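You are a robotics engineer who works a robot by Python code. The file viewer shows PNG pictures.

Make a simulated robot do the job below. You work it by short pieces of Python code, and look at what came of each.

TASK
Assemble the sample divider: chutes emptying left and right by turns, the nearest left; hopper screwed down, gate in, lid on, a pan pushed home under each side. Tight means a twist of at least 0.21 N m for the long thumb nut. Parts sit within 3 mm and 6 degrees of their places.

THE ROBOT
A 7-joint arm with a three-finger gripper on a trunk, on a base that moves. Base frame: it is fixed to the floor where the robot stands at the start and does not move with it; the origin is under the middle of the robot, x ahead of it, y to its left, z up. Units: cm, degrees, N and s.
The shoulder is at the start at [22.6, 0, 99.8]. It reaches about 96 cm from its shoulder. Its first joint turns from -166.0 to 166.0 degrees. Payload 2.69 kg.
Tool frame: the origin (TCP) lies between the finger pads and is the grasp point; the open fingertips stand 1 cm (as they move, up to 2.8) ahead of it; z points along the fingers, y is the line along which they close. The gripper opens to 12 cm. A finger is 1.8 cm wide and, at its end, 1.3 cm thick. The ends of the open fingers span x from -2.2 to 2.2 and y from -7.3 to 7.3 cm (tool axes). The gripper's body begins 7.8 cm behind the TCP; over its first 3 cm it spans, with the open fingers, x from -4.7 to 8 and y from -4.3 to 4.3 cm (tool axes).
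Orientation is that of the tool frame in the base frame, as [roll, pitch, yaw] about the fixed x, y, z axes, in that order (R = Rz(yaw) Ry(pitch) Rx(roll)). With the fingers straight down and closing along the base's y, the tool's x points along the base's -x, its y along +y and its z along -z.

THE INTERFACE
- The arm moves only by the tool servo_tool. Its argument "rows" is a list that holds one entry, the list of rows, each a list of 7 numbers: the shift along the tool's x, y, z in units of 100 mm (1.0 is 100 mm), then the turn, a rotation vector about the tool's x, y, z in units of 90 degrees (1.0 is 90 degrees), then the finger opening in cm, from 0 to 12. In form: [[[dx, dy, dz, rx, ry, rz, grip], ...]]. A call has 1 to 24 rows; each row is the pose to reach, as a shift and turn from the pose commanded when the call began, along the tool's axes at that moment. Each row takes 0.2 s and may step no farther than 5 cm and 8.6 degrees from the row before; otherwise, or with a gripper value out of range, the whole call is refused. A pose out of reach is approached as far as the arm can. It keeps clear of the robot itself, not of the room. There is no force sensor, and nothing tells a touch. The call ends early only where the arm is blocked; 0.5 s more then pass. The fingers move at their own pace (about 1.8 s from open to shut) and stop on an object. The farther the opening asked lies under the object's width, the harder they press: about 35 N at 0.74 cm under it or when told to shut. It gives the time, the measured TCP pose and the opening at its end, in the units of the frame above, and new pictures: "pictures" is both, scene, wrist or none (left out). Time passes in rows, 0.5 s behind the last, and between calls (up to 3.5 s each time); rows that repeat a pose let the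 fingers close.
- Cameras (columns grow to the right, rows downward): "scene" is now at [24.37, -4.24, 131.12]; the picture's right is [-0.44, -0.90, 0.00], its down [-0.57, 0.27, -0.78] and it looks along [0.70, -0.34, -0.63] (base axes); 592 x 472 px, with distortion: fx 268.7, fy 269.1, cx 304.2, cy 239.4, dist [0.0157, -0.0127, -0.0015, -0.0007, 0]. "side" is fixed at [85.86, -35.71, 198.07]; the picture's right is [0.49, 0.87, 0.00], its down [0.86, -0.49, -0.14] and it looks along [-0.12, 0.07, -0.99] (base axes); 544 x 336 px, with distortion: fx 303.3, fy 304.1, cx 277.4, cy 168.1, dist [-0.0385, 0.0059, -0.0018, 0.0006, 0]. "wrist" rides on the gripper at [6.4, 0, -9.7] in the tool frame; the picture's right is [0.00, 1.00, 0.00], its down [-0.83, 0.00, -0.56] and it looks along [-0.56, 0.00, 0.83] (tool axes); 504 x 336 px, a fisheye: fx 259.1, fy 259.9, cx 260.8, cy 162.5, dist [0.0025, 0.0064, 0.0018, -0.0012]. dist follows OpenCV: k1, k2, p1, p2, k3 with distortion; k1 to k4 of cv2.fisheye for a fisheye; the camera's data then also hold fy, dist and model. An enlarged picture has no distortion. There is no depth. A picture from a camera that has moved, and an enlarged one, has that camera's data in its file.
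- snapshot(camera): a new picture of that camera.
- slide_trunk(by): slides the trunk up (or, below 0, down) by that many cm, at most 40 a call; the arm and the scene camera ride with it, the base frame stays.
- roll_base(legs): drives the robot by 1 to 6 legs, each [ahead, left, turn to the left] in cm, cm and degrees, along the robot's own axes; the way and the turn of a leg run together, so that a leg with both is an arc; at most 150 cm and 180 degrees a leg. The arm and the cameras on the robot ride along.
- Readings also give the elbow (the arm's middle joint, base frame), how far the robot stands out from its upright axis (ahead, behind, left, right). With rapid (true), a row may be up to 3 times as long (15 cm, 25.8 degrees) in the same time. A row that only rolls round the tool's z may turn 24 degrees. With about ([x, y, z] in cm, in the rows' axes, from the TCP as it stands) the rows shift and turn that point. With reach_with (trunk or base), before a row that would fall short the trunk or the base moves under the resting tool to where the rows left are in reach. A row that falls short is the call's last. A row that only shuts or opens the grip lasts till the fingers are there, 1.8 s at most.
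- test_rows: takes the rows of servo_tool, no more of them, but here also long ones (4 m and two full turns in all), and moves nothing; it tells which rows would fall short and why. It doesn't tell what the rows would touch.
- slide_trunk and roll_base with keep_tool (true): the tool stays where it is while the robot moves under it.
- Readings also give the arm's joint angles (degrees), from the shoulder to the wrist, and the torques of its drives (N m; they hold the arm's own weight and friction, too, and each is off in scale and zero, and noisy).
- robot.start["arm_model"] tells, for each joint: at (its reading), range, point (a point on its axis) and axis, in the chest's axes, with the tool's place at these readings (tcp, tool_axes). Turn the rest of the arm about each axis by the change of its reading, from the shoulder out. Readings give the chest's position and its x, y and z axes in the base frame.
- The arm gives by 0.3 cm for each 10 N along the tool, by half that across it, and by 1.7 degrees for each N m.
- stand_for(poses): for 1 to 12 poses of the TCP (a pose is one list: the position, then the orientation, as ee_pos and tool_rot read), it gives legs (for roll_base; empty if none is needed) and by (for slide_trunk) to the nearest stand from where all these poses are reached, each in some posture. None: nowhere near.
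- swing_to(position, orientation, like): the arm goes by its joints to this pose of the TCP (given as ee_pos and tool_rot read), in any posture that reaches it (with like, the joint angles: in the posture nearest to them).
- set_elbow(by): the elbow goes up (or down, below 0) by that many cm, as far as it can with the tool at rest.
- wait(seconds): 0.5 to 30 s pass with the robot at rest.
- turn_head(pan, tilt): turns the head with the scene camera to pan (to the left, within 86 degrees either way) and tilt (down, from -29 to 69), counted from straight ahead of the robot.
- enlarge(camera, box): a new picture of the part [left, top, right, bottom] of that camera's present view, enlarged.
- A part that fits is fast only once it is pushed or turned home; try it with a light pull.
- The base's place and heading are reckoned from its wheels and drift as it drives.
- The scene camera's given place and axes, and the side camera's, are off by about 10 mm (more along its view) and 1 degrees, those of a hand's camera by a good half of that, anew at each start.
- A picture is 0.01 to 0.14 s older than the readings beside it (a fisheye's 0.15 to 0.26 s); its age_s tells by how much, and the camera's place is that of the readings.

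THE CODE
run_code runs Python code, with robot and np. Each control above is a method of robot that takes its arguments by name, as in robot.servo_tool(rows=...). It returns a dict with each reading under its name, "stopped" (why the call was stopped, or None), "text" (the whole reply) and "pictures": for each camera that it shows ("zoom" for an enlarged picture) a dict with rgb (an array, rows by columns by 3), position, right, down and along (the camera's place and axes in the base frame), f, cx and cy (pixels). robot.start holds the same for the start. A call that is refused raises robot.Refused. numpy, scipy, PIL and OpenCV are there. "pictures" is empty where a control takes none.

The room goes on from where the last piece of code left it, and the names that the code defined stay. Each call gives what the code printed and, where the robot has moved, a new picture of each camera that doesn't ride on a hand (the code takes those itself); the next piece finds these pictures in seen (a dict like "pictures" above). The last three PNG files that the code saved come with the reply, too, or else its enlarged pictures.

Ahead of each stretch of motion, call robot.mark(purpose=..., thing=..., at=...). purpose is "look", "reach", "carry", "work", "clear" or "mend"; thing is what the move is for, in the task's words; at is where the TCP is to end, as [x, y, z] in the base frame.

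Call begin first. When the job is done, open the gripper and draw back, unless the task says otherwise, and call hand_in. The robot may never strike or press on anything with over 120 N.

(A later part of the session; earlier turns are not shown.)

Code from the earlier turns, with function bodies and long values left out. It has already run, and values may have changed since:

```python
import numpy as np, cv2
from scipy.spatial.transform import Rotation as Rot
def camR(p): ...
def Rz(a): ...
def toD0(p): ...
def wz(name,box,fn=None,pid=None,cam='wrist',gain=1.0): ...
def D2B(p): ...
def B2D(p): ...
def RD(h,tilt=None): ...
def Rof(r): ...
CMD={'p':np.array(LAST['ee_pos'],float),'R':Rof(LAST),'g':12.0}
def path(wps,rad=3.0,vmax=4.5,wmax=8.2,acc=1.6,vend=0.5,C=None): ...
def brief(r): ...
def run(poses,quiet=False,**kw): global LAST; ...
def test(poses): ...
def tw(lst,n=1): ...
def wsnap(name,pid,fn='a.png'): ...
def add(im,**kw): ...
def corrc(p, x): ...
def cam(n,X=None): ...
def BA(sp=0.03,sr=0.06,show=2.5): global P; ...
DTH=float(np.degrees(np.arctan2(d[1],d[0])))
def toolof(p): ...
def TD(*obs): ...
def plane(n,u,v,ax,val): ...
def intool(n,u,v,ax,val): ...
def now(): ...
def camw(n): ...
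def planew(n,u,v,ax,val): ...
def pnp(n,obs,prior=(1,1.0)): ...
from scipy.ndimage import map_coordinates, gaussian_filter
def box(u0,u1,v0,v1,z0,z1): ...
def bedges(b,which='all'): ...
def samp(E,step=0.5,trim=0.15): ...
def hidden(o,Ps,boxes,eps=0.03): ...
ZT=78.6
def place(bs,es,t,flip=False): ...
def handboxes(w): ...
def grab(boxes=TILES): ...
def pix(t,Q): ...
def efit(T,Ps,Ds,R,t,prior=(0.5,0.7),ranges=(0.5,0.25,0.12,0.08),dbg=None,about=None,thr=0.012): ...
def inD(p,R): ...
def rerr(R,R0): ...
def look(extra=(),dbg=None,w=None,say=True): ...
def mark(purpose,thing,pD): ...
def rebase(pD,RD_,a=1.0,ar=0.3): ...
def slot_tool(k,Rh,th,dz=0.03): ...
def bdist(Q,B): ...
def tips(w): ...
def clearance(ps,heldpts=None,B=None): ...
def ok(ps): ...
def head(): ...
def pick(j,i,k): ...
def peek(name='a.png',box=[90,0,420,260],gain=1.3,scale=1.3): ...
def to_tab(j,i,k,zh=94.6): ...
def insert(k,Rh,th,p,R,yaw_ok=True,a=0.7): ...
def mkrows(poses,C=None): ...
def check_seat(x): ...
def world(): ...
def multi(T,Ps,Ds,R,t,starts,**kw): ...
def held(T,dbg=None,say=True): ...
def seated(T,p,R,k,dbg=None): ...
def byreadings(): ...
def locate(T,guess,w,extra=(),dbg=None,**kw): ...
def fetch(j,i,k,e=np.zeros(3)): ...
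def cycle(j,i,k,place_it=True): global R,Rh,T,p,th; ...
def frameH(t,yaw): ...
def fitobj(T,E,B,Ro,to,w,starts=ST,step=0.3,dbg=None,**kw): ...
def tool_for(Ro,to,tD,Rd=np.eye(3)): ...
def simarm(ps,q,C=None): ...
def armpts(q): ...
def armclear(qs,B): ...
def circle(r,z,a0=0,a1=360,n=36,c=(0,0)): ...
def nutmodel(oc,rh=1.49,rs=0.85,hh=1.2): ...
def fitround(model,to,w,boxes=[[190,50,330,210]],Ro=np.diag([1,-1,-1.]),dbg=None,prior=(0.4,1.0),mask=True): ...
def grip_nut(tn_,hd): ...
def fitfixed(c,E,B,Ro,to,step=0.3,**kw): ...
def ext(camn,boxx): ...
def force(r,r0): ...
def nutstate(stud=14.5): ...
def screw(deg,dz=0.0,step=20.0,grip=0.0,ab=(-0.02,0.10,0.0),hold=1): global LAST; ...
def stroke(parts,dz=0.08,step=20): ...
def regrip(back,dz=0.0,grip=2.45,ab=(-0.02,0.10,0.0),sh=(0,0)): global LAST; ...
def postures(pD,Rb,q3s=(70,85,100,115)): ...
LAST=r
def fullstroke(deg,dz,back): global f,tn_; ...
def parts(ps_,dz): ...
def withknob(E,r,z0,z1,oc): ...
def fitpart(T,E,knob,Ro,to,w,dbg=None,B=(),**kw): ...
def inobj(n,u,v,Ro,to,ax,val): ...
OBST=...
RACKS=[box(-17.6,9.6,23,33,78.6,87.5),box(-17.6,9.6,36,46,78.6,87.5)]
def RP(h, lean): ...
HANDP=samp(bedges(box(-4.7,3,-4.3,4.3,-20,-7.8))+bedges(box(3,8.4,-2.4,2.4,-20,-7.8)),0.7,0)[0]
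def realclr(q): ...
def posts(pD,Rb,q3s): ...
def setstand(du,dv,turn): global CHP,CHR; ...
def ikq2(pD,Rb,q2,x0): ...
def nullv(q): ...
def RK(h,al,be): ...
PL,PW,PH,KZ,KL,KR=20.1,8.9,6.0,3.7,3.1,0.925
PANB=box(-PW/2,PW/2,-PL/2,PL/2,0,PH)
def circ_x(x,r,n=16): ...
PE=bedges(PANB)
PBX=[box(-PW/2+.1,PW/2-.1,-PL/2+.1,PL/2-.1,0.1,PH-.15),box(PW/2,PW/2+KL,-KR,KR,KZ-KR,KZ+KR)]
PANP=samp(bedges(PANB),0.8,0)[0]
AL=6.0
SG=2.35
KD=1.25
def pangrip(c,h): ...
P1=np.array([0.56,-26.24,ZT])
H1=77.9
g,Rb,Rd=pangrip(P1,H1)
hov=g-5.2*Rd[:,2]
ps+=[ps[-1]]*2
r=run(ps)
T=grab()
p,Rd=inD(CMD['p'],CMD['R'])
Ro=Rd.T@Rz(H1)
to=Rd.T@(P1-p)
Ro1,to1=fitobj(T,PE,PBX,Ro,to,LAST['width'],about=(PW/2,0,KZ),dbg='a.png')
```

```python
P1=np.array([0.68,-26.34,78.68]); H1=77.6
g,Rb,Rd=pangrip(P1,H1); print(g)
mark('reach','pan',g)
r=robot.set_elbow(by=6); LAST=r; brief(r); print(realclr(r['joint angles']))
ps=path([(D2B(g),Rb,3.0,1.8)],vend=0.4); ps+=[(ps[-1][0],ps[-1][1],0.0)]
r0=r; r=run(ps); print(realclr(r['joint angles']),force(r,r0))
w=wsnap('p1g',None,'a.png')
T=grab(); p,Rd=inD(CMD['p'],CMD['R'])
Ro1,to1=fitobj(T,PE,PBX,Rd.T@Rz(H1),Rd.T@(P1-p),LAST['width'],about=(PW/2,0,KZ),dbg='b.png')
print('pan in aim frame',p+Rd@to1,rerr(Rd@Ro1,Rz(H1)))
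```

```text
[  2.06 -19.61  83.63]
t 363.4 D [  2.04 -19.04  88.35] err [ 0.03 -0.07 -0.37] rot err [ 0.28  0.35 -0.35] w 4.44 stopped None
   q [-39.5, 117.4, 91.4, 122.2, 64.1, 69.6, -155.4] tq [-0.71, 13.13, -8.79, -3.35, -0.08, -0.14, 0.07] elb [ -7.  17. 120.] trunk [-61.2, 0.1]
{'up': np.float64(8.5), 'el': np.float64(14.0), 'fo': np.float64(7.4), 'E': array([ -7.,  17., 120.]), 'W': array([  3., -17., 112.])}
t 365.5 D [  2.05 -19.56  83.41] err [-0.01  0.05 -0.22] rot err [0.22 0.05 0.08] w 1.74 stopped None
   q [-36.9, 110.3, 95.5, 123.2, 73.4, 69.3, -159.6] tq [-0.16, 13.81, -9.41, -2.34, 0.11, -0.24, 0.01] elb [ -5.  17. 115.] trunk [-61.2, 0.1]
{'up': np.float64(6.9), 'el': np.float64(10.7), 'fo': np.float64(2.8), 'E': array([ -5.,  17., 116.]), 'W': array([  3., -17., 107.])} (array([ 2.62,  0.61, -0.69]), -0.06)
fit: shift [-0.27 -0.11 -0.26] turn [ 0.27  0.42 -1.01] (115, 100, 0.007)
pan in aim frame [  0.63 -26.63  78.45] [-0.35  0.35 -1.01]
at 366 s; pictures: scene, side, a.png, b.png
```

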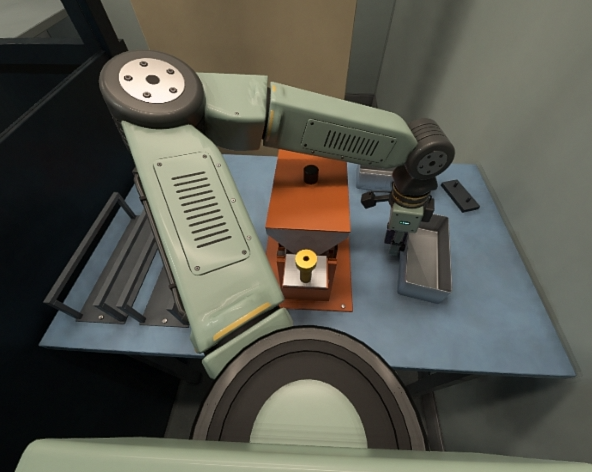

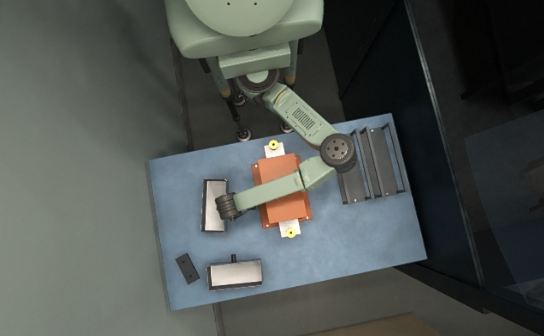

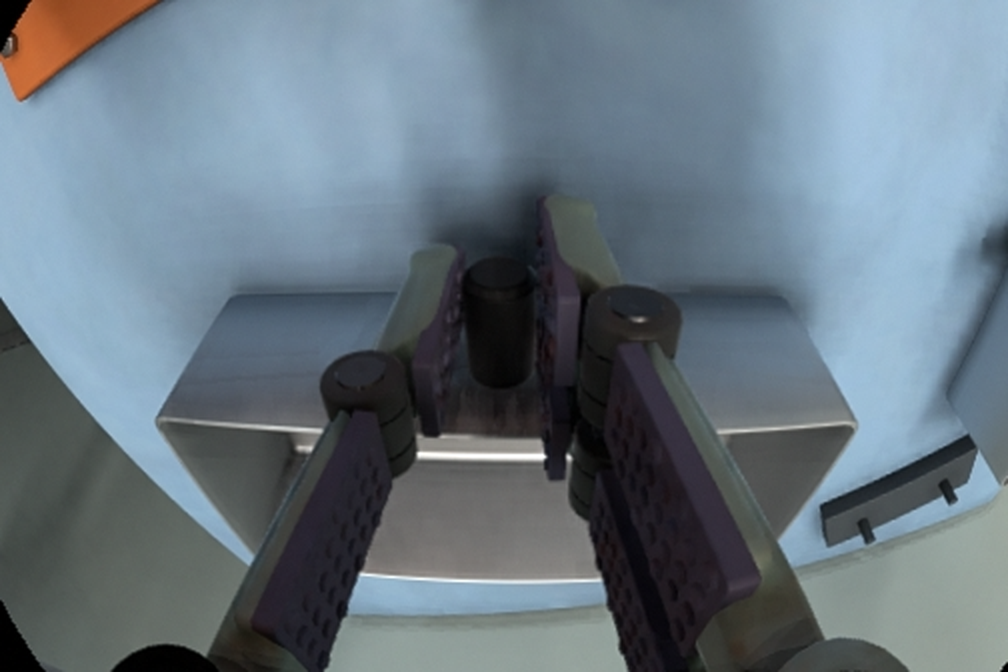

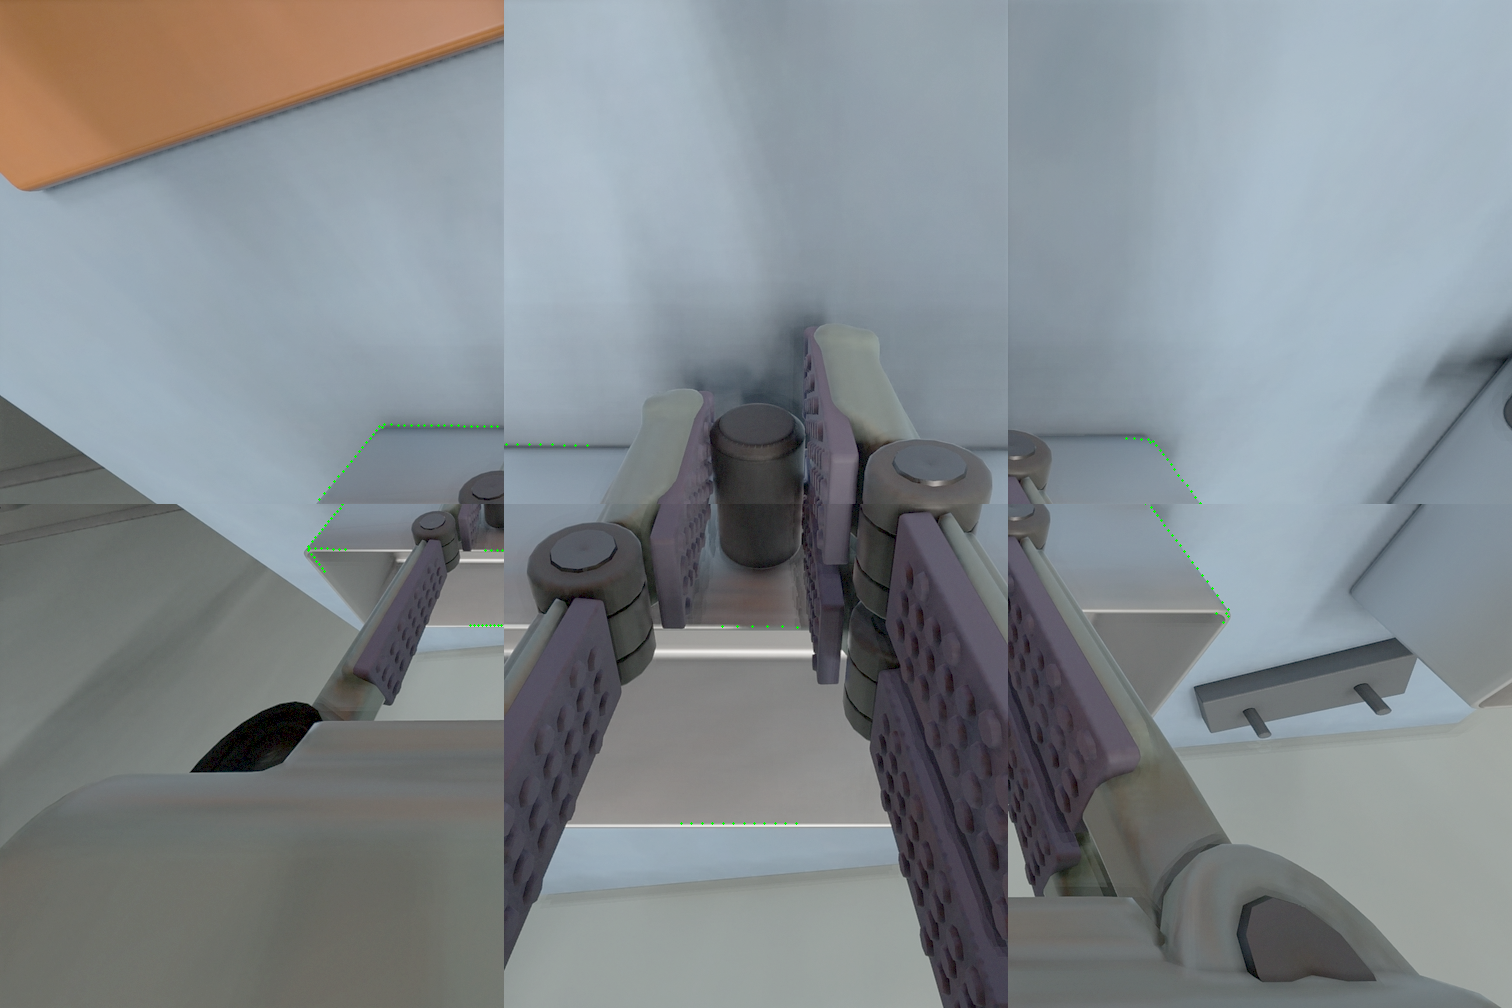

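```python
RoA,toA=Ro1.copy(),to1.copy(); rA=LAST
p,Rd=inD(CMD['p'],CMD['R'])
mark('carry','pan',[0,17,84.6])
ps=path([(D2B(p+[0,-0.3,5]),CMD['R'],0.0,2.0)],vend=0.3,acc=0.9); ps+=[ps[-1]]*2
r=run(ps); print(realclr(r['joint angles']),force(r,rA))
T=grab(); p,Rd=inD(CMD['p'],CMD['R'])
Ro1,to1=fitobj(T,PE,PBX,RoA,toA,LAST['width'],about=(PW/2+2,0,KZ),dbg='b.png',prior=(0.4,4))
print('pan in aim frame',p+Rd@to1,rerr(Rd@Ro1,Rz(H1)))
w=wsnap('p1l',None,'a.png')
```

```text
t 367.0 D [  2.18 -19.98  88.54] err [ 0.13 -0.07 -0.09] rot err [ 0.71 -0.05 -0.02] w 1.74 stopped None
   q [-37.8, 113.0, 88.9, 121.4, 67.5, 74.1, -158.3] tq [0.1, 14.1, -9.97, -3.67, -0.01, -0.5, 0.02] elb [ -6.  17. 117.] trunk [-61.2, 0.1]
{'up': np.float64(7.5), 'el': np.float64(11.9), 'fo': np.float64(6.7), 'E': array([ -6.,  17., 118.]), 'W': array([  3., -18., 112.])} (array([-2.49,  1.44, -2.14]), 0.01)
fit: shift [-0.    0.26 -0.02] turn [-0.31  0.13  1.14] (115, 96, 0.005)
pan in aim frame [  0.52 -26.91  83.44] [-0.54  0.08  0.14]
at 367 s; pictures: scene, side, b.png, a.png
```

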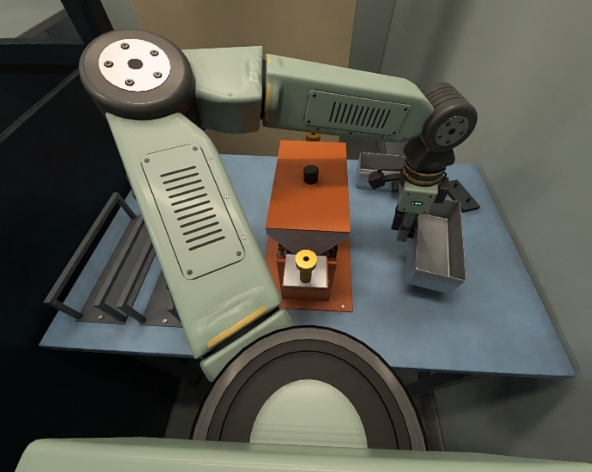

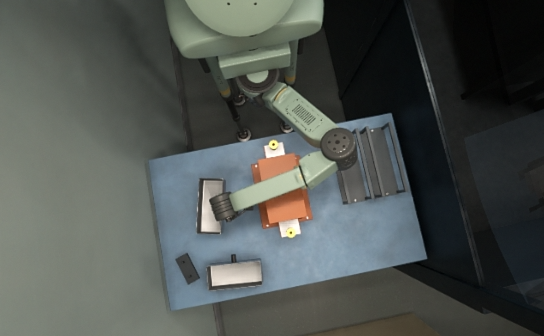

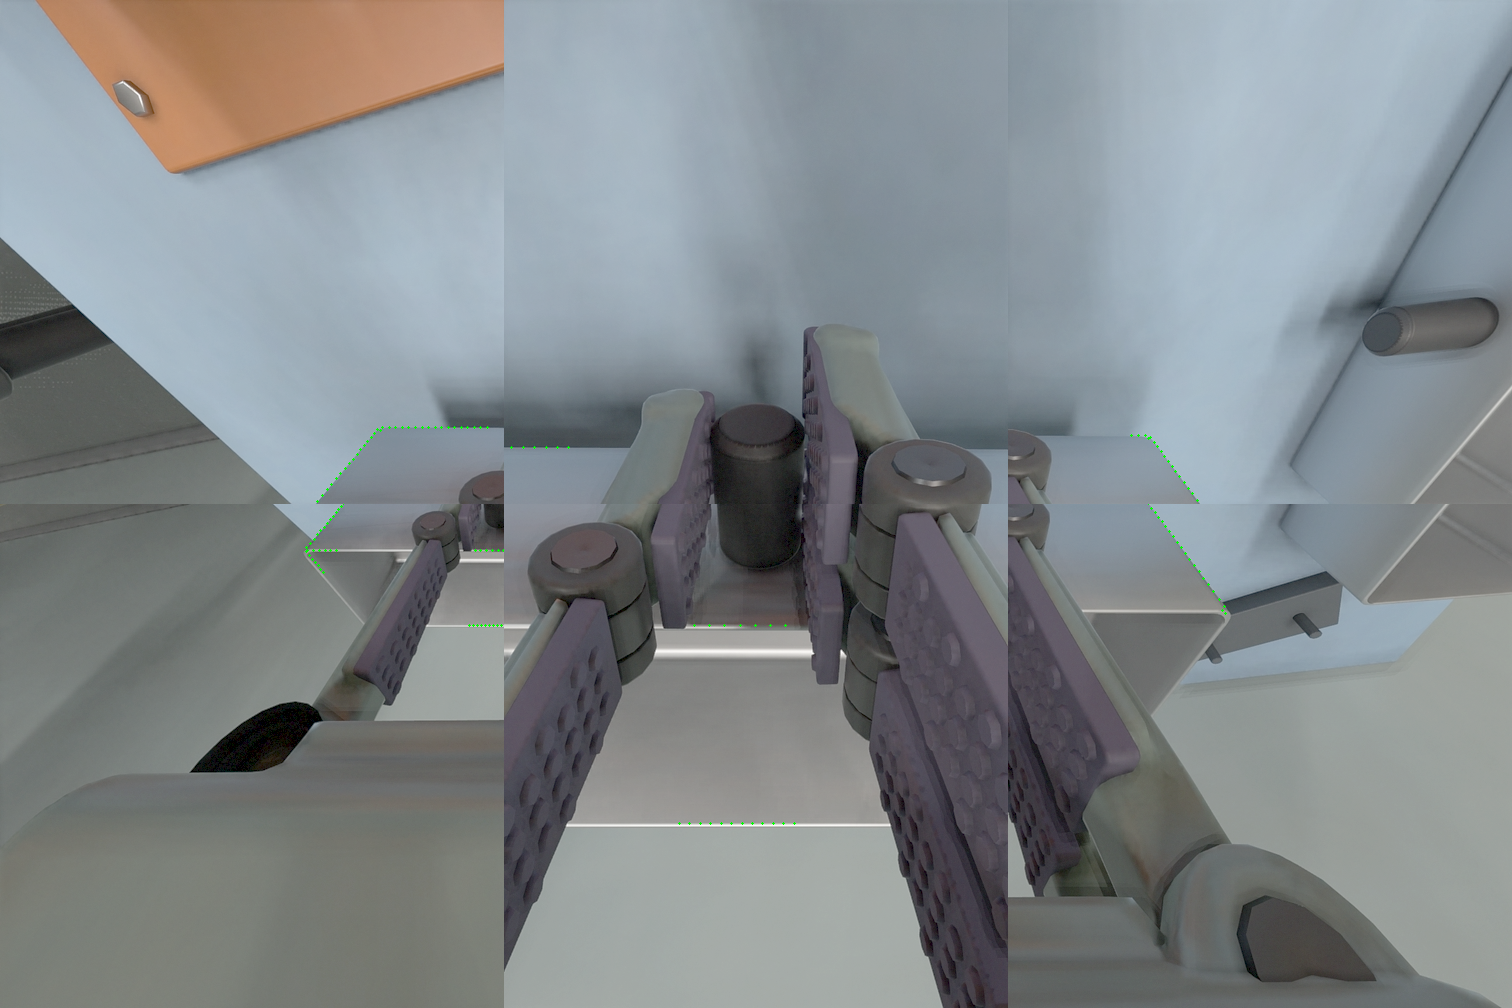

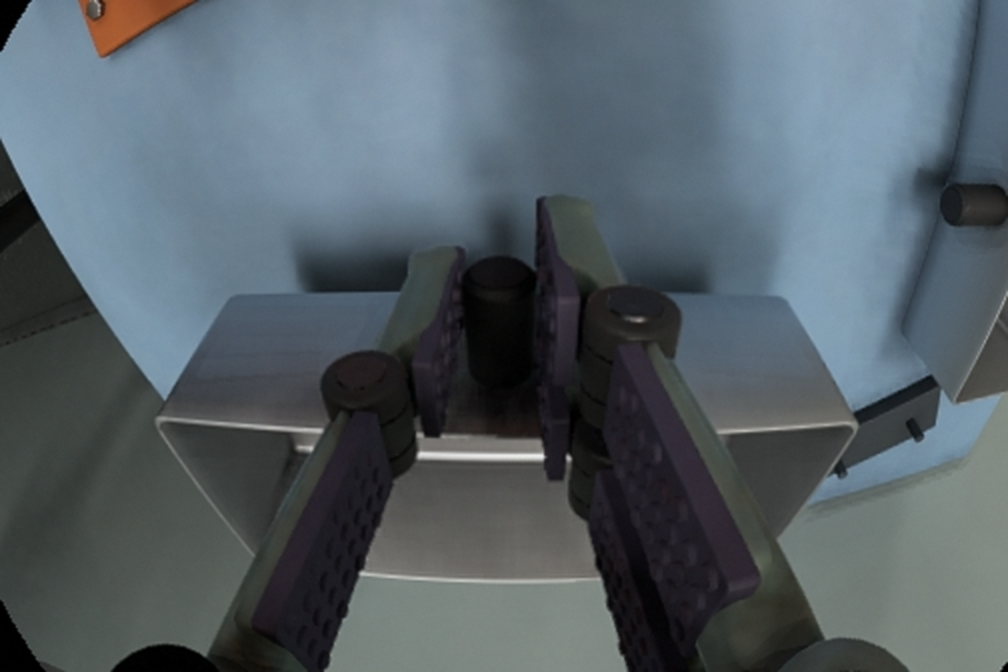

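```python
g,Rb,Rd=pangrip(P1,H1)
RoH=Rd.T@Rz(77.5); toH=Rd.T@(np.array([0.62,-26.45,78.68])-g); print(toH)
HELD=PANP@RoH.T+toH
def panpose(c,h):
    Rd=Rz(h)@RoH.T; return np.array(c,float)-Rd@toH,Rz(DTH)@Rd
pre,Rpre=panpose([0,10.35,79.65],90); print(pre)
ps=path([(D2B([2.2,-18.3,112.2]),RP(81,AL),0.0),(D2B([1.0,19.6,112.2]),Rpre,0.0),(D2B([0,18.9,93]),Rpre,0.0),(D2B(pre),Rpre,0.0,2.2)],rad=[8,3.5,4],vmax=4.2,acc=1.1)
ps+=[ps[-1]]*2
print(len(ps),clearance(ps,HELD,OBST+RACKS),clearance(ps,HANDP,OBST+RACKS),clearance(ps,None,OBST+RACKS)); test(ps)
```

```text
[-6.44  0.07  5.65]
[-0.08 17.34 84.6 ]
27 [9.0, 9.0, 9.0, 9.0, 9.0, 9.0, 9.0, 8.7, 5.8, 4.7, 2.7, 2.6, 3.0, 2.6, 2.9, 2.8, 1.9, 1.7, 1.6, 1.4, 2.1, 1.8, 1.4, 1.1, 0.9, 0.9, 0.9] [3.7, 3.7, 3.8, 3.9, 5.7, 9.0, 9.0, 9.0, 9.0, 9.0, 9.0, 9.0, 9.0, 9.0, 9.0, 9.0, 9.0, 9.0, 9.0, 8.9, 8.7, 8.3, 6.8, 4.9, 4.0, 4.0, 4.0] [9.0, 9.0, 9.0, 9.0, 9.0, 9.0, 9.0, 8.0, 6.8, 4.9, 4.8, 5.0, 5.6, 7.4, 9.0, 9.0, 9.0, 9.0, 7.2, 4.3, 2.9, 2.7, 2.8, 3.1, 3.4, 3.5, 3.5]
every row is in reach
at 367 s; pictures: scene, side
```

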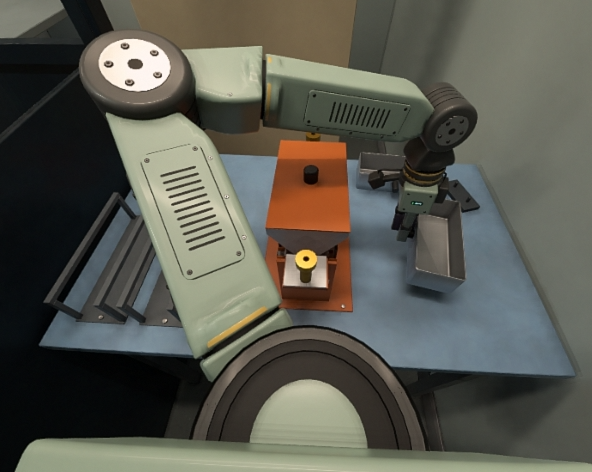

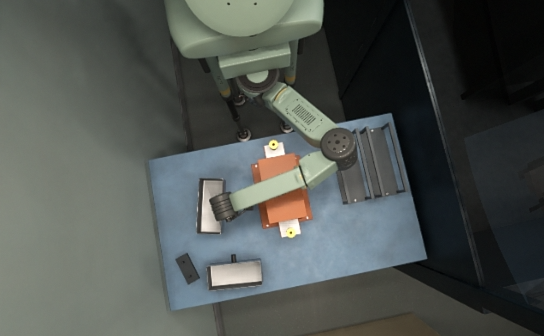

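```python
ps=path([(D2B([2.2,-18.3,112.3]),RP(81,AL),0.0),(D2B([1.0,20.6,112.3]),Rpre,0.0),(D2B([0,19.3,93]),Rpre,0.0),(D2B(pre),Rpre,0.0,2.8)],rad=[8,4,4],vmax=4.6,acc=1.3)
print(len(ps)); ps+=[ps[-1]]*max(0,24-len(ps))
print(clearance(ps,HELD,OBST+RACKS),clearance(ps,None,OBST+RACKS)); ok(ps)
mark('carry','pan',pre); r=run(ps)
w=wsnap('p1p',None,'a.png')
T=grab(); p,Rd=inD(CMD['p'],CMD['R'])
Ro2,to2=fitobj(T,PE,PBX,RoA,toA,LAST['width'],about=(PW/2+2,0,KZ),prior=(0.4,4))
```

```text
23
[9.0, 9.0, 9.0, 9.0, 9.0, 9.0, 9.0, 7.1, 4.8, 3.4, 2.7, 2.9, 2.7, 2.9, 3.5, 2.6, 2.3, 2.0, 1.9, 2.2, 1.6, 1.1, 0.9, 0.9] [9.0, 9.0, 9.0, 9.0, 9.0, 9.0, 9.0, 7.2, 5.5, 4.9, 5.0, 5.4, 7.4, 9.0, 9.0, 9.0, 9.0, 6.4, 3.4, 2.4, 2.5, 2.9, 3.3, 3.5]
t 372.0 D [ 0.05 17.3  84.53] err [ 0.13 -0.04 -0.07] rot err [ 0.3   0.2  -0.43] w 1.74 stopped None
   q [-92.4, 96.3, 86.1, 123.6, 77.6, 87.1, -120.2] tq [0.21, 14.8, -10.25, -1.2, -0.33, -0.26, 0.07] elb [-32.  35. 108.] trunk [-61.2, 0.1]
fit: shift [-0.    0.16  0.07] turn [ 0.01 -0.91  0.68] (118, 96, 0.006)
at 372 s; pictures: scene, side, a.png
```

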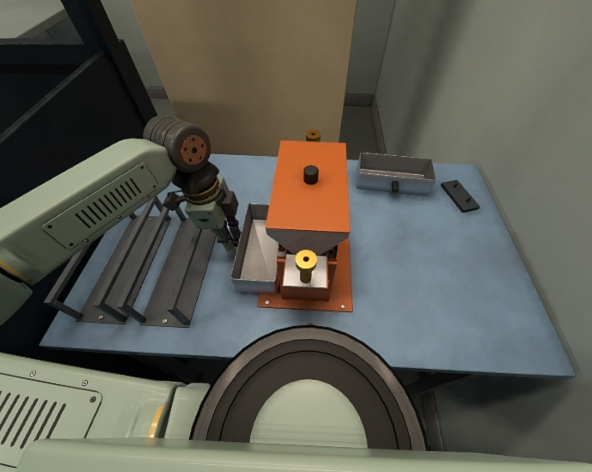

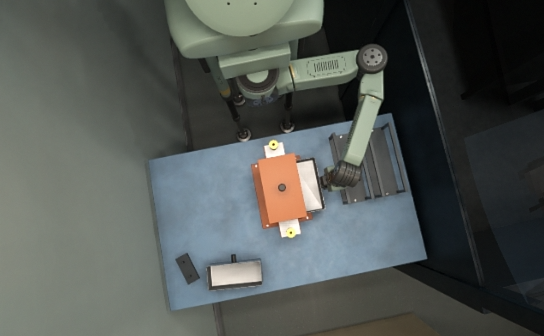

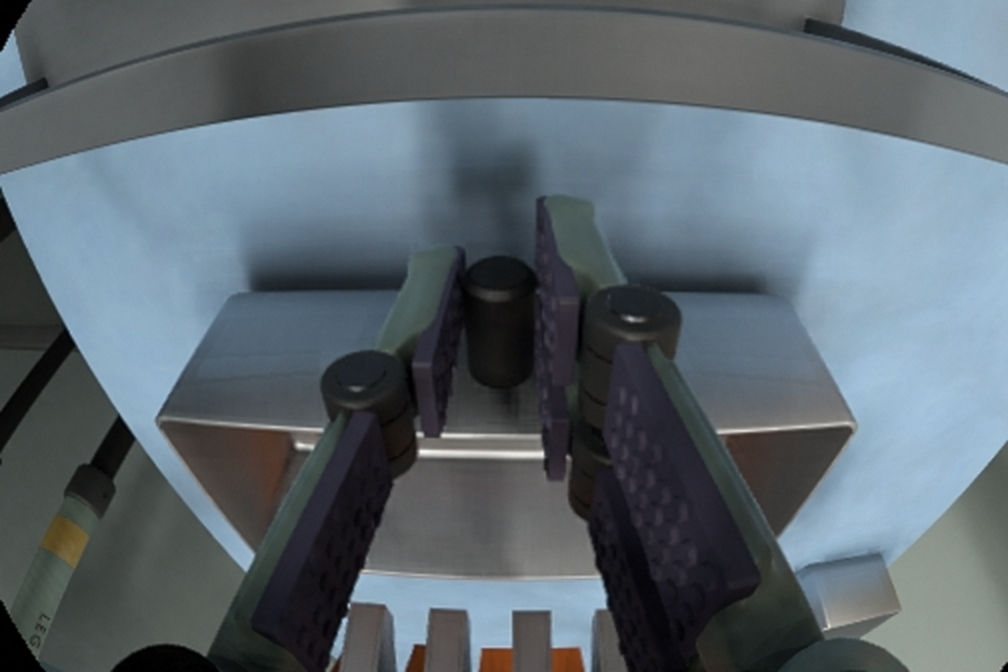

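```python
z=wz('s_p1',[270,145,345,225],'a.png',None,cam='side',gain=1.3)
z=wz('h_p1',[220,190,330,320],'b.png',8,cam='scene',gain=1.4)
Ro3,to3=Rd@Ro2,p+Rd@to2
print('by hand',to3,rerr(Ro3,Rz(90)))
def fitpan(camn,boxx,R0,t0,dbg=None,**kw):
    c=ext(camn,boxx); o=B2D(c['position']); Ps,Ds=samp(PE,0.3)
    k=~hidden((o-t0)@R0,Ps,PBX)&~hidden(o,Ps@R0.T+t0,[box(-10.3,10.3,-6.1,6.1,100.5,102.6),box(-10.8,-10.5,-5,5,79,97.5),box(10.5,10.8,-5,5,79,97.5),box(-10.5,10.5,-5,5,86.3,97.5),box(-16,-10.5,-3.6,3.6,79,97.5)])
    c=dict(c); c['g']=gaussian_filter(np.sqrt(c['rgb'].astype(np.float32)/255),(0.8,0.8,0)); Rc=Rz(-DTH)@camR(c)
    Rn,tn,x,info=efit([c],Ps[k],Ds[k],Rc.T@R0,Rc.T@(t0-o),ranges=(.4,.2,.12),thr=0.008,dbg=dbg,about=(0,0,3),**kw)
    R,t=Rc@Rn,Rc@tn+o; print(camn,t,rerr(R,R0),info); return R,t
Rs,ts=fitpan('side',[270,145,345,225],Rz(90),np.array([0,10.35,79.6]),dbg='c.png',prior=(0.3,0.7))
Rh,th=fitpan('scene',[220,190,330,320],Rz(90),np.array([0,10.35,79.6]),prior=(0.3,0.7))
byreadings()
```

```text
by hand [-0.03 10.24 79.38] [ 0.49  0.27 -0.23]
side [-0.06 10.27 79.24] [ 0.03 -0.08 -0.32] (115, 132, 0.004)
scene [ 0.23 10.47 79.04] [ 0.08 -0.58 -0.47] (187, 207, 0.01)
by readings - aim [-0.01  0.05  0.15]
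at 372 s; pictures: a.png, b.png, c.png
```

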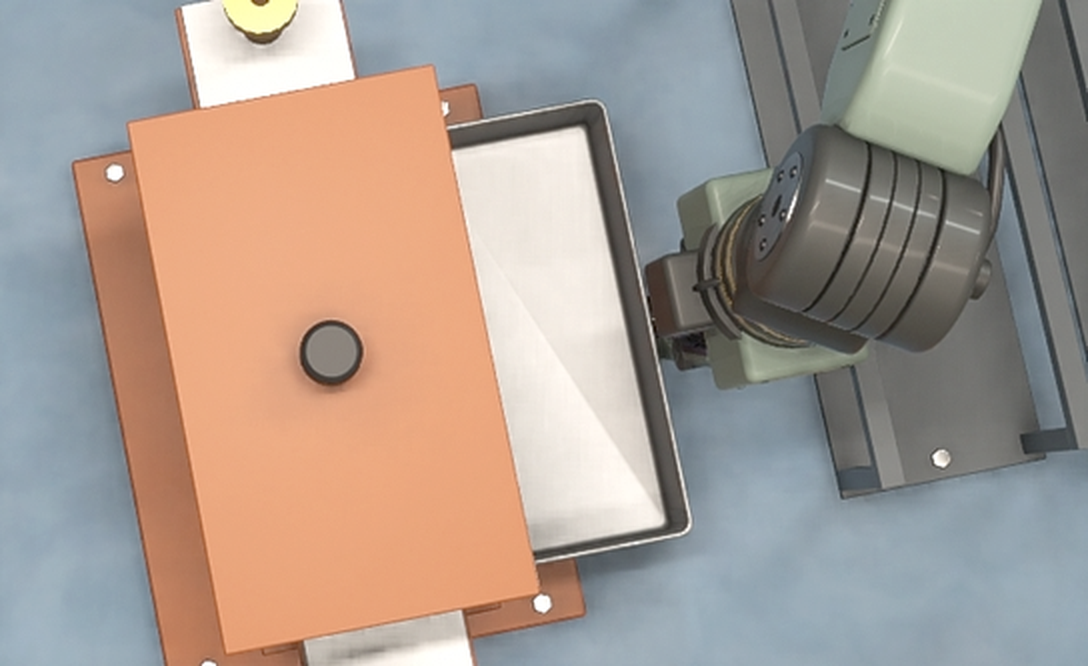

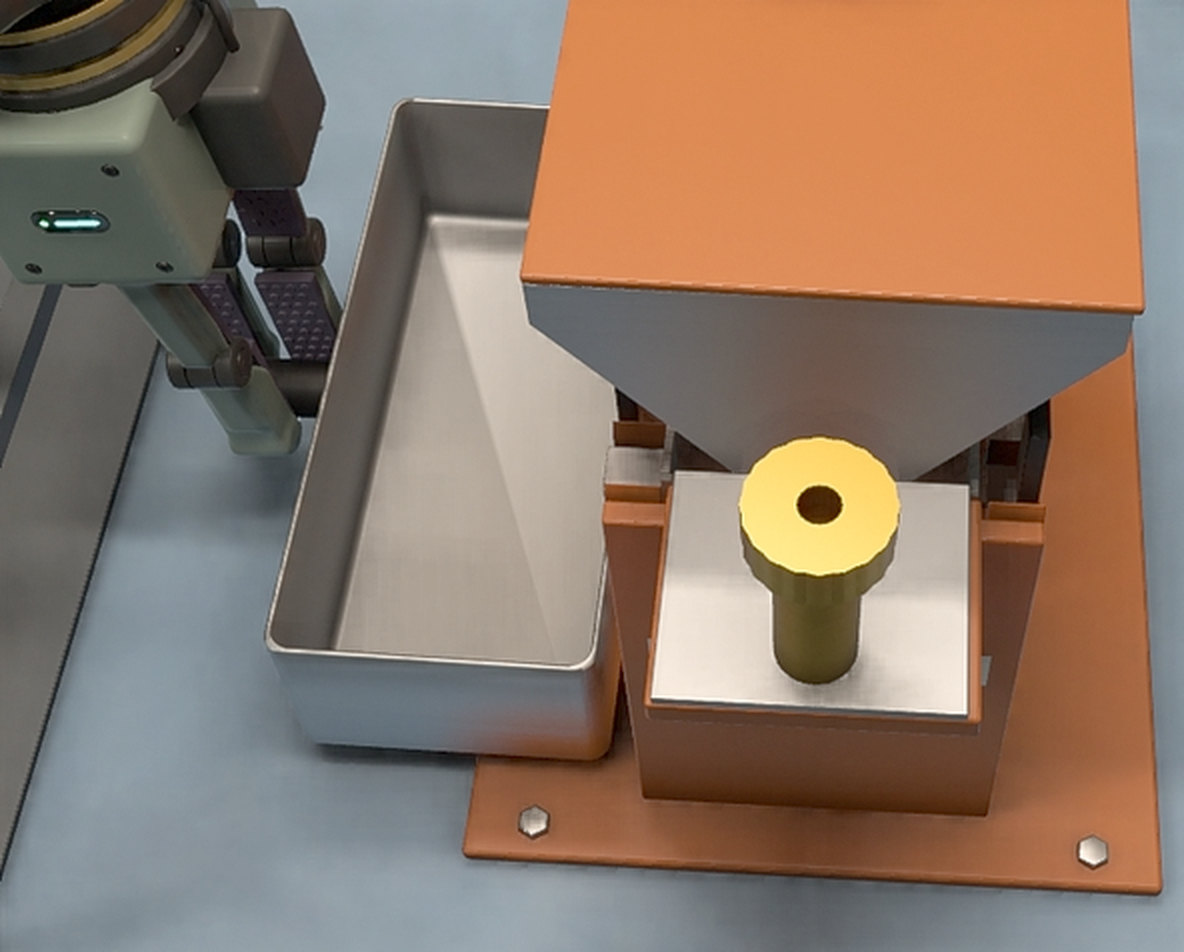

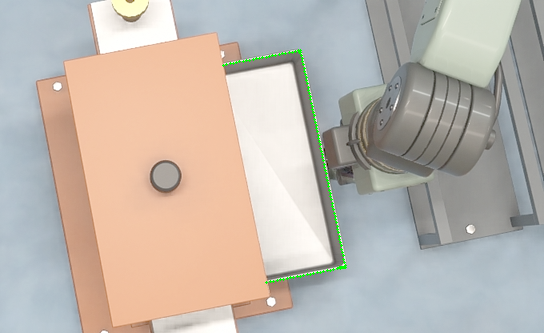

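```python
p,Rd=inD(CMD['p'],CMD['R']); rP=LAST
Rn=Rz(DTH)@Rz(0.3)@Rd
end=p+[0.02,-5.72,-0.58]
mark('work','pan',end)
ps=path([(D2B(p+[0.02,-0.7,-0.45]),Rn,0.0,1.0),(D2B(p+[0.02,-4.9,-0.5]),Rn,0.0,1.1),(D2B(end),Rn,0.0,0.35)],rad=0.4,vend=0.2,acc=0.5); ps+=[ps[-1]]
print(len(ps),clearance(ps,HANDP,OBST)); r=run(ps); print(force(r,rP))
w=wsnap('p1i',None,'a.png')
z=wz('s_p1',[270,145,345,225],'b.png',None,cam='side',gain=1.3)
z=wz('h_p1',[220,190,330,320],'c.png',8,cam='scene',gain=1.4)
T=grab(); p,Rd=inD(CMD['p'],CMD['R'])
Ro4,to4=fitobj(T,PE,PBX,Ro2,to2,LAST['width'],about=(PW/2+2,0,KZ),prior=(0.4,4)); print('by hand',p+Rd@to4,rerr(Rd@Ro4,Rz(90))); byreadings()
```

```text
10 [7.4, 6.7, 5.7, 4.7, 3.7, 3.0, 2.7, 2.4, 2.1, 2.1]
t 374.2 D [ 0.15 11.69 84.09] err [0.21 0.07 0.07] rot err [ 0.2   0.1  -0.32] w 1.81 stopped None
   q [-87.7, 97.0, 86.5, 128.3, 77.7, 84.6, -129.9] tq [0.94, 13.92, -10.01, -0.74, -0.61, -0.36, -0.07] elb [-30.  35. 108.] trunk [-61.2, 0.1]
(array([-0.18,  2.04,  1.01]), -0.14)
fit: shift [0.01 0.   0.01] turn [ 0.04  0.41 -0.02] (112, 95, 0.01)
by hand [ 0.02  4.5  78.85] [0.08 0.31 0.05]
by readings - aim [0.01 0.17 0.21]
at 374 s; pictures: scene, side, a.png, b.png, c.png
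```

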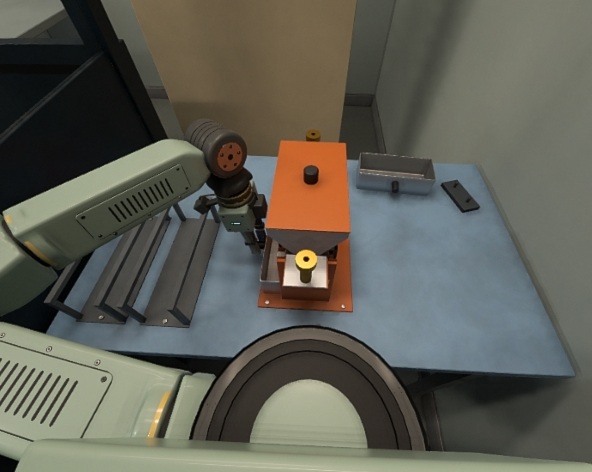

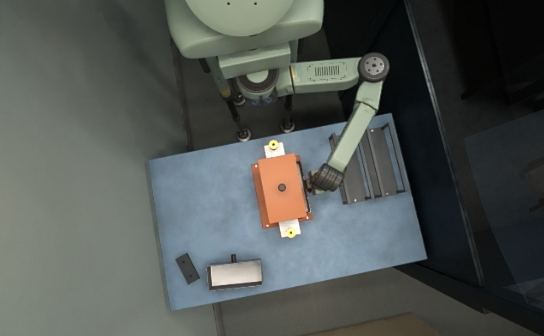

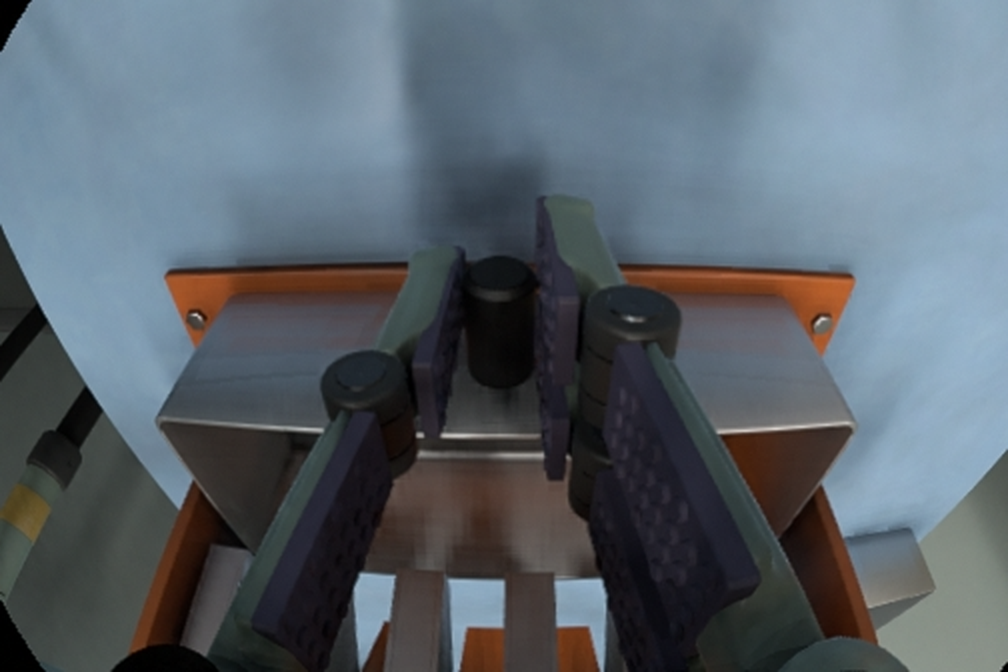

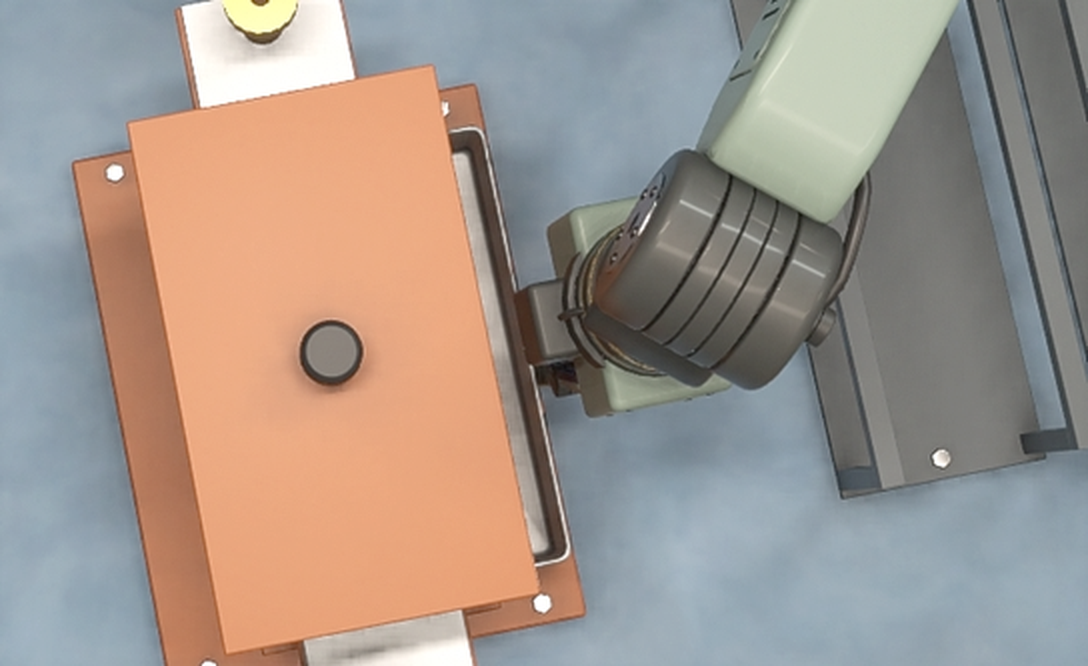

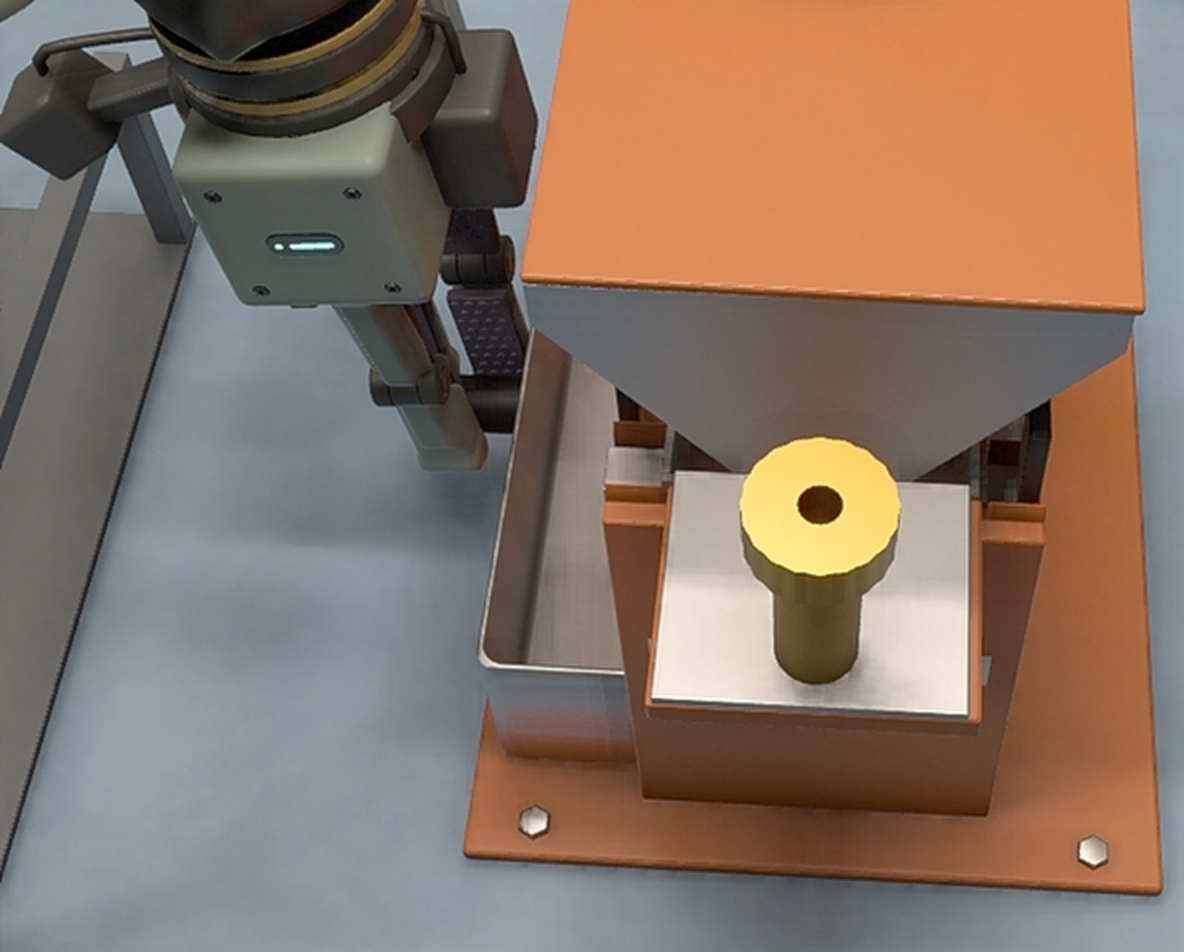

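```python
def panv(side=1):
    Rs,ts=fitpan('side',[245,138,325,242] if side<0 else [270,145,345,225],Rz(90*side),np.array([0,4.7*side,79.05]),prior=(0.3,0.7))
    Rh,th=fitpan('scene',[220,190,330,320] if side>0 else [290,190,400,320],Rz(90*side),np.array([0,4.7*side,79.05]),prior=(0.3,0.7))
    return ts,th
a=panv(); rQ=LAST
p,Rd=inD(CMD['p'],CMD['R']); end=p+[-0.03,-0.35,-0.08]
mark('work','pan',end)
ps=path([(D2B(end),CMD['R'],0.0,0.2)],vend=0.15,acc=0.3); ps+=[ps[-1]]
r=run(ps); print(force(r,rQ),force(r,rP)); b=panv()
T=grab(); p,Rd=inD(CMD['p'],CMD['R'])
Ro5,to5=fitobj(T,PE,PBX,Ro4,to4,LAST['width'],about=(PW/2+2,0,KZ),prior=(0.4,4))
w=wsnap('p1j',None,'a.png')
```

```text
side [ 0.08  4.63 78.87] [-0.05 -0.1   0.05] (77, 95, 0.006)
scene [ 0.12  4.7  79.04] [-0.01 -0.6  -0.05] (80, 84, 0.007)
t 374.9 D [ 0.16 11.68 84.11] err [0.24 0.41 0.17] rot err [ 0.3   0.1  -0.32] w 1.81 stopped None
   q [-87.6, 97.1, 86.5, 128.4, 77.8, 84.6, -130.1] tq [2.19, 11.11, -8.39, 1.14, -1.95, -1.22, 0.08] elb [-29.  34. 108.] trunk [-61.2, 0.1]
(array([1.37, 4.42, 5.35]), 0.15) (array([1.2 , 6.46, 6.36]), 0.01)
side [ 0.07  4.62 78.88] [-0.05 -0.09  0.04] (77, 95, 0.005)
scene [ 0.11  4.71 79.06] [ 0.19 -0.49  0.16] (80, 85, 0.013)
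fit: shift [-0.  0.  0.] turn [ 0.03  0.01 -0.07] (113, 95, 0.011)
at 375 s; pictures: scene, side, a.png
```

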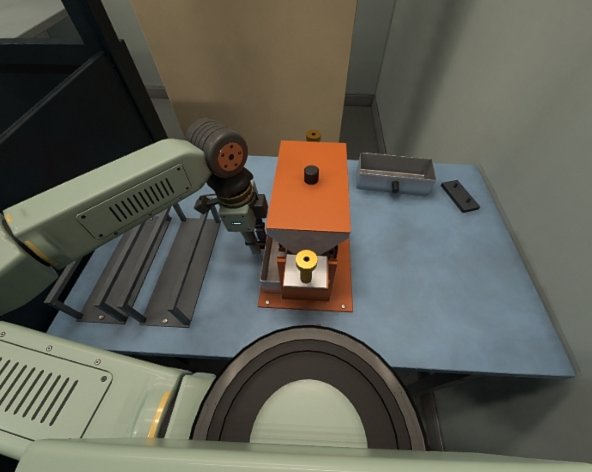

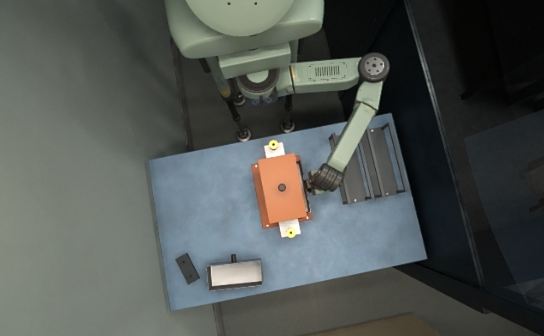

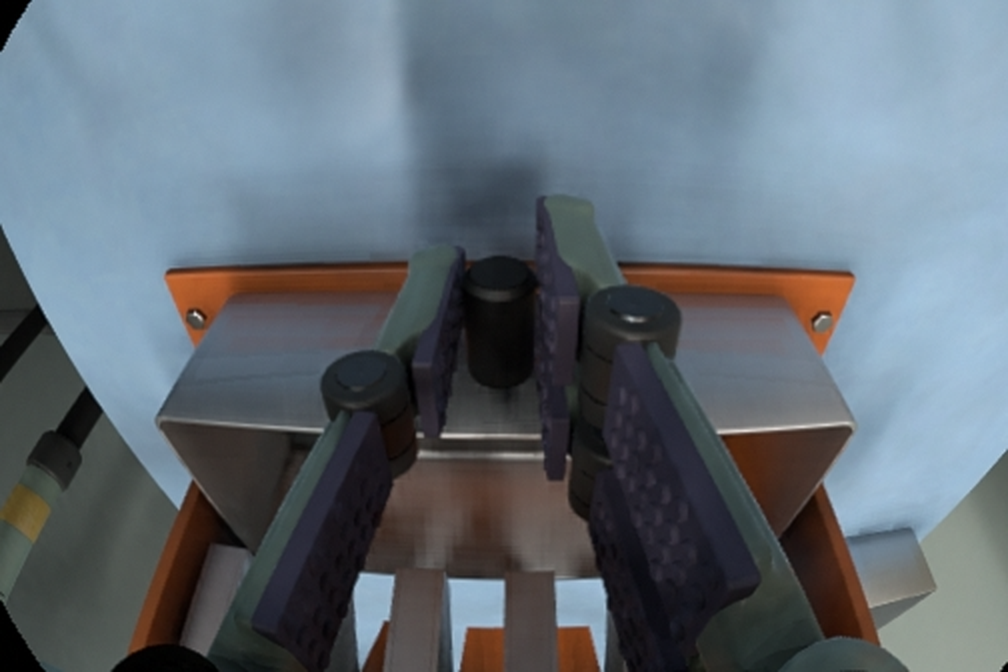

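```python
p,Rd=inD(CMD['p'],CMD['R']); HOME1=(p.copy(),Rd.copy()); R0=CMD['R']
rel=p+[-0.02,0.3,-0.1]
mark('clear','pan',rel-6*Rd[:,2])
ps=[(D2B(rel),R0,0.0),(D2B(rel),R0,4.5)]
ps+=path([(D2B(rel-6*Rd[:,2]+[0,0.3,0]),R0,4.5)],vend=0.8,C=dict(p=D2B(rel),R=R0,g=4.5))
print(len(ps))
P2=np.array([27.42,-23.25,ZT+0.08]); H2=175.1
g2,Rb2,Rd2=pangrip(P2,H2); hov2=g2-8.0*Rd2[:,2]; print(g2,hov2)
C=dict(p=D2B(rel),R=R0,g=4.5)
ps=[(D2B(rel),R0,0.0),(D2B(rel),R0,4.5)]+path([(D2B(rel-9*Rd[:,2]+[0,0.6,0]),R0,4.5),(D2B([4,14.5,109]),RP(105,AL),4.5),(D2B([19,-15,108]),RP(165,AL),4.5),(D2B(hov2),Rb2,4.5)],rad=[4,7,7],wmax=8.45,vmax=4.7,vend=0.6,C=C)
print(len(ps)); ps+=[ps[-1]]*max(0,24-len(ps))
PANL=[box(-10.1,10.1,0.2,9.1,79,85.1)]
print(clearance(ps,None,OBST+RACKS),clearance(ps,HANDP,OBST+RACKS)); test(ps)
```

```text
5
[ 20.57 -22.76  83.63] [ 19.73 -22.69  91.59]
20
[3.9, 4.1, 4.2, 4.5, 5.1, 5.2, 5.3, 5.6, 4.2, 3.5, 3.2, 3.2, 3.2, 4.1, 6.4, 8.7, 9.0, 9.0, 9.0, 9.0, 9.0, 9.0, 9.0, 9.0] [1.8, 2.0, 2.1, 2.2, 2.6, 3.1, 5.3, 9.0, 9.0, 9.0, 9.0, 9.0, 9.0, 9.0, 9.0, 9.0, 9.0, 9.0, 9.0, 9.0, 9.0, 9.0, 9.0, 9.0]
would fall short: row 12, 13, 14, 15, 16, 17, 18, 19, 20, 21, 22, 23, 24 (row 12: joint 2, 7 at its end (1 is at the shoulder); short by 3.2 cm and 6.0 degrees; another posture of the arm reaches the last pose; with reach_with the robot looks for a place from which the rows are in reach)
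at 375 s; pictures: scene, side
```

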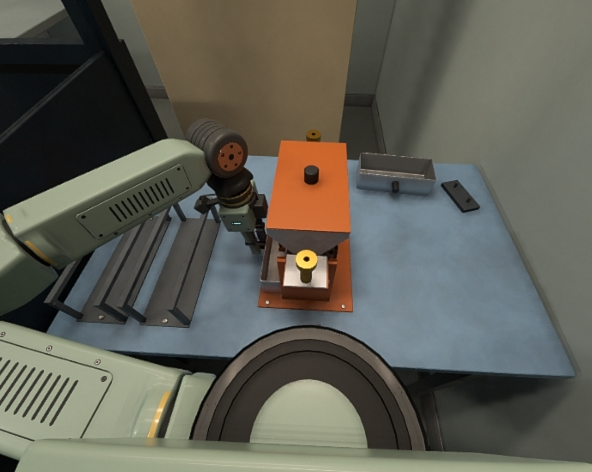

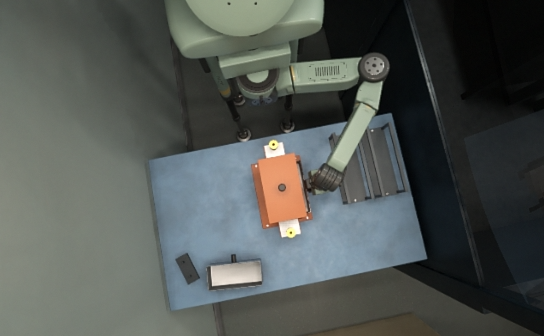

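```python
C=dict(p=D2B(rel),R=R0,g=4.5)
ps=[(D2B(rel),R0,0.0),(D2B(rel),R0,4.5)]+path([(D2B(rel-5*Rd[:,2]+[0,0.5,0]),R0,4.5),(D2B([2,16,101]),RP(35,3),4.5),(D2B([5,11,108.5]),RD(-10),4.5)],rad=[2.5,5],wmax=8.45,vmax=4.5,vend=0.9,C=C)
print(len(ps),clearance(ps,None,OBST+RACKS),clearance(ps,HANDP,OBST+RACKS)); ok(ps)
mark('clear','pan',[5,11,108.5]); r=run(ps)
a=panv()
z=wz('s_p1',[245,138,345,242],'b.png',None,cam='side',gain=1.3)
z=wz('h_p1',[220,190,330,320],'c.png',8,cam='scene',gain=1.4)
```

```text
17 [3.9, 4.1, 4.2, 4.6, 5.1, 5.2, 4.8, 4.7, 4.8, 4.9, 4.8, 4.3, 3.7, 3.1, 3.0, 3.0, 3.3] [1.8, 2.0, 2.1, 2.3, 2.5, 2.5, 2.6, 2.8, 3.9, 5.3, 6.6, 8.0, 9.0, 9.0, 9.0, 9.0, 9.0]
t 379.2 D [  5.18  10.71 108.68] err [ 0.18 -0.29  0.18] rot err [0.23 0.16 0.09] w 4.54 stopped None
   q [-73.8, 112.2, 62.4, 103.6, 60.5, 109.5, -29.8] tq [-0.6, 14.67, -8.68, -3.91, -0.08, 0.0, 0.08] elb [-22.  30. 119.] trunk [-61.2, 0.1]
side [ 0.27  4.65 78.81] [-0.07 -0.09  0.03] (77, 95, 0.004)
scene [ 0.13  4.6  79.26] [-0.74  0.93  0.31] (81, 84, 0.008)
at 379 s; pictures: scene, side, b.png, c.png
```

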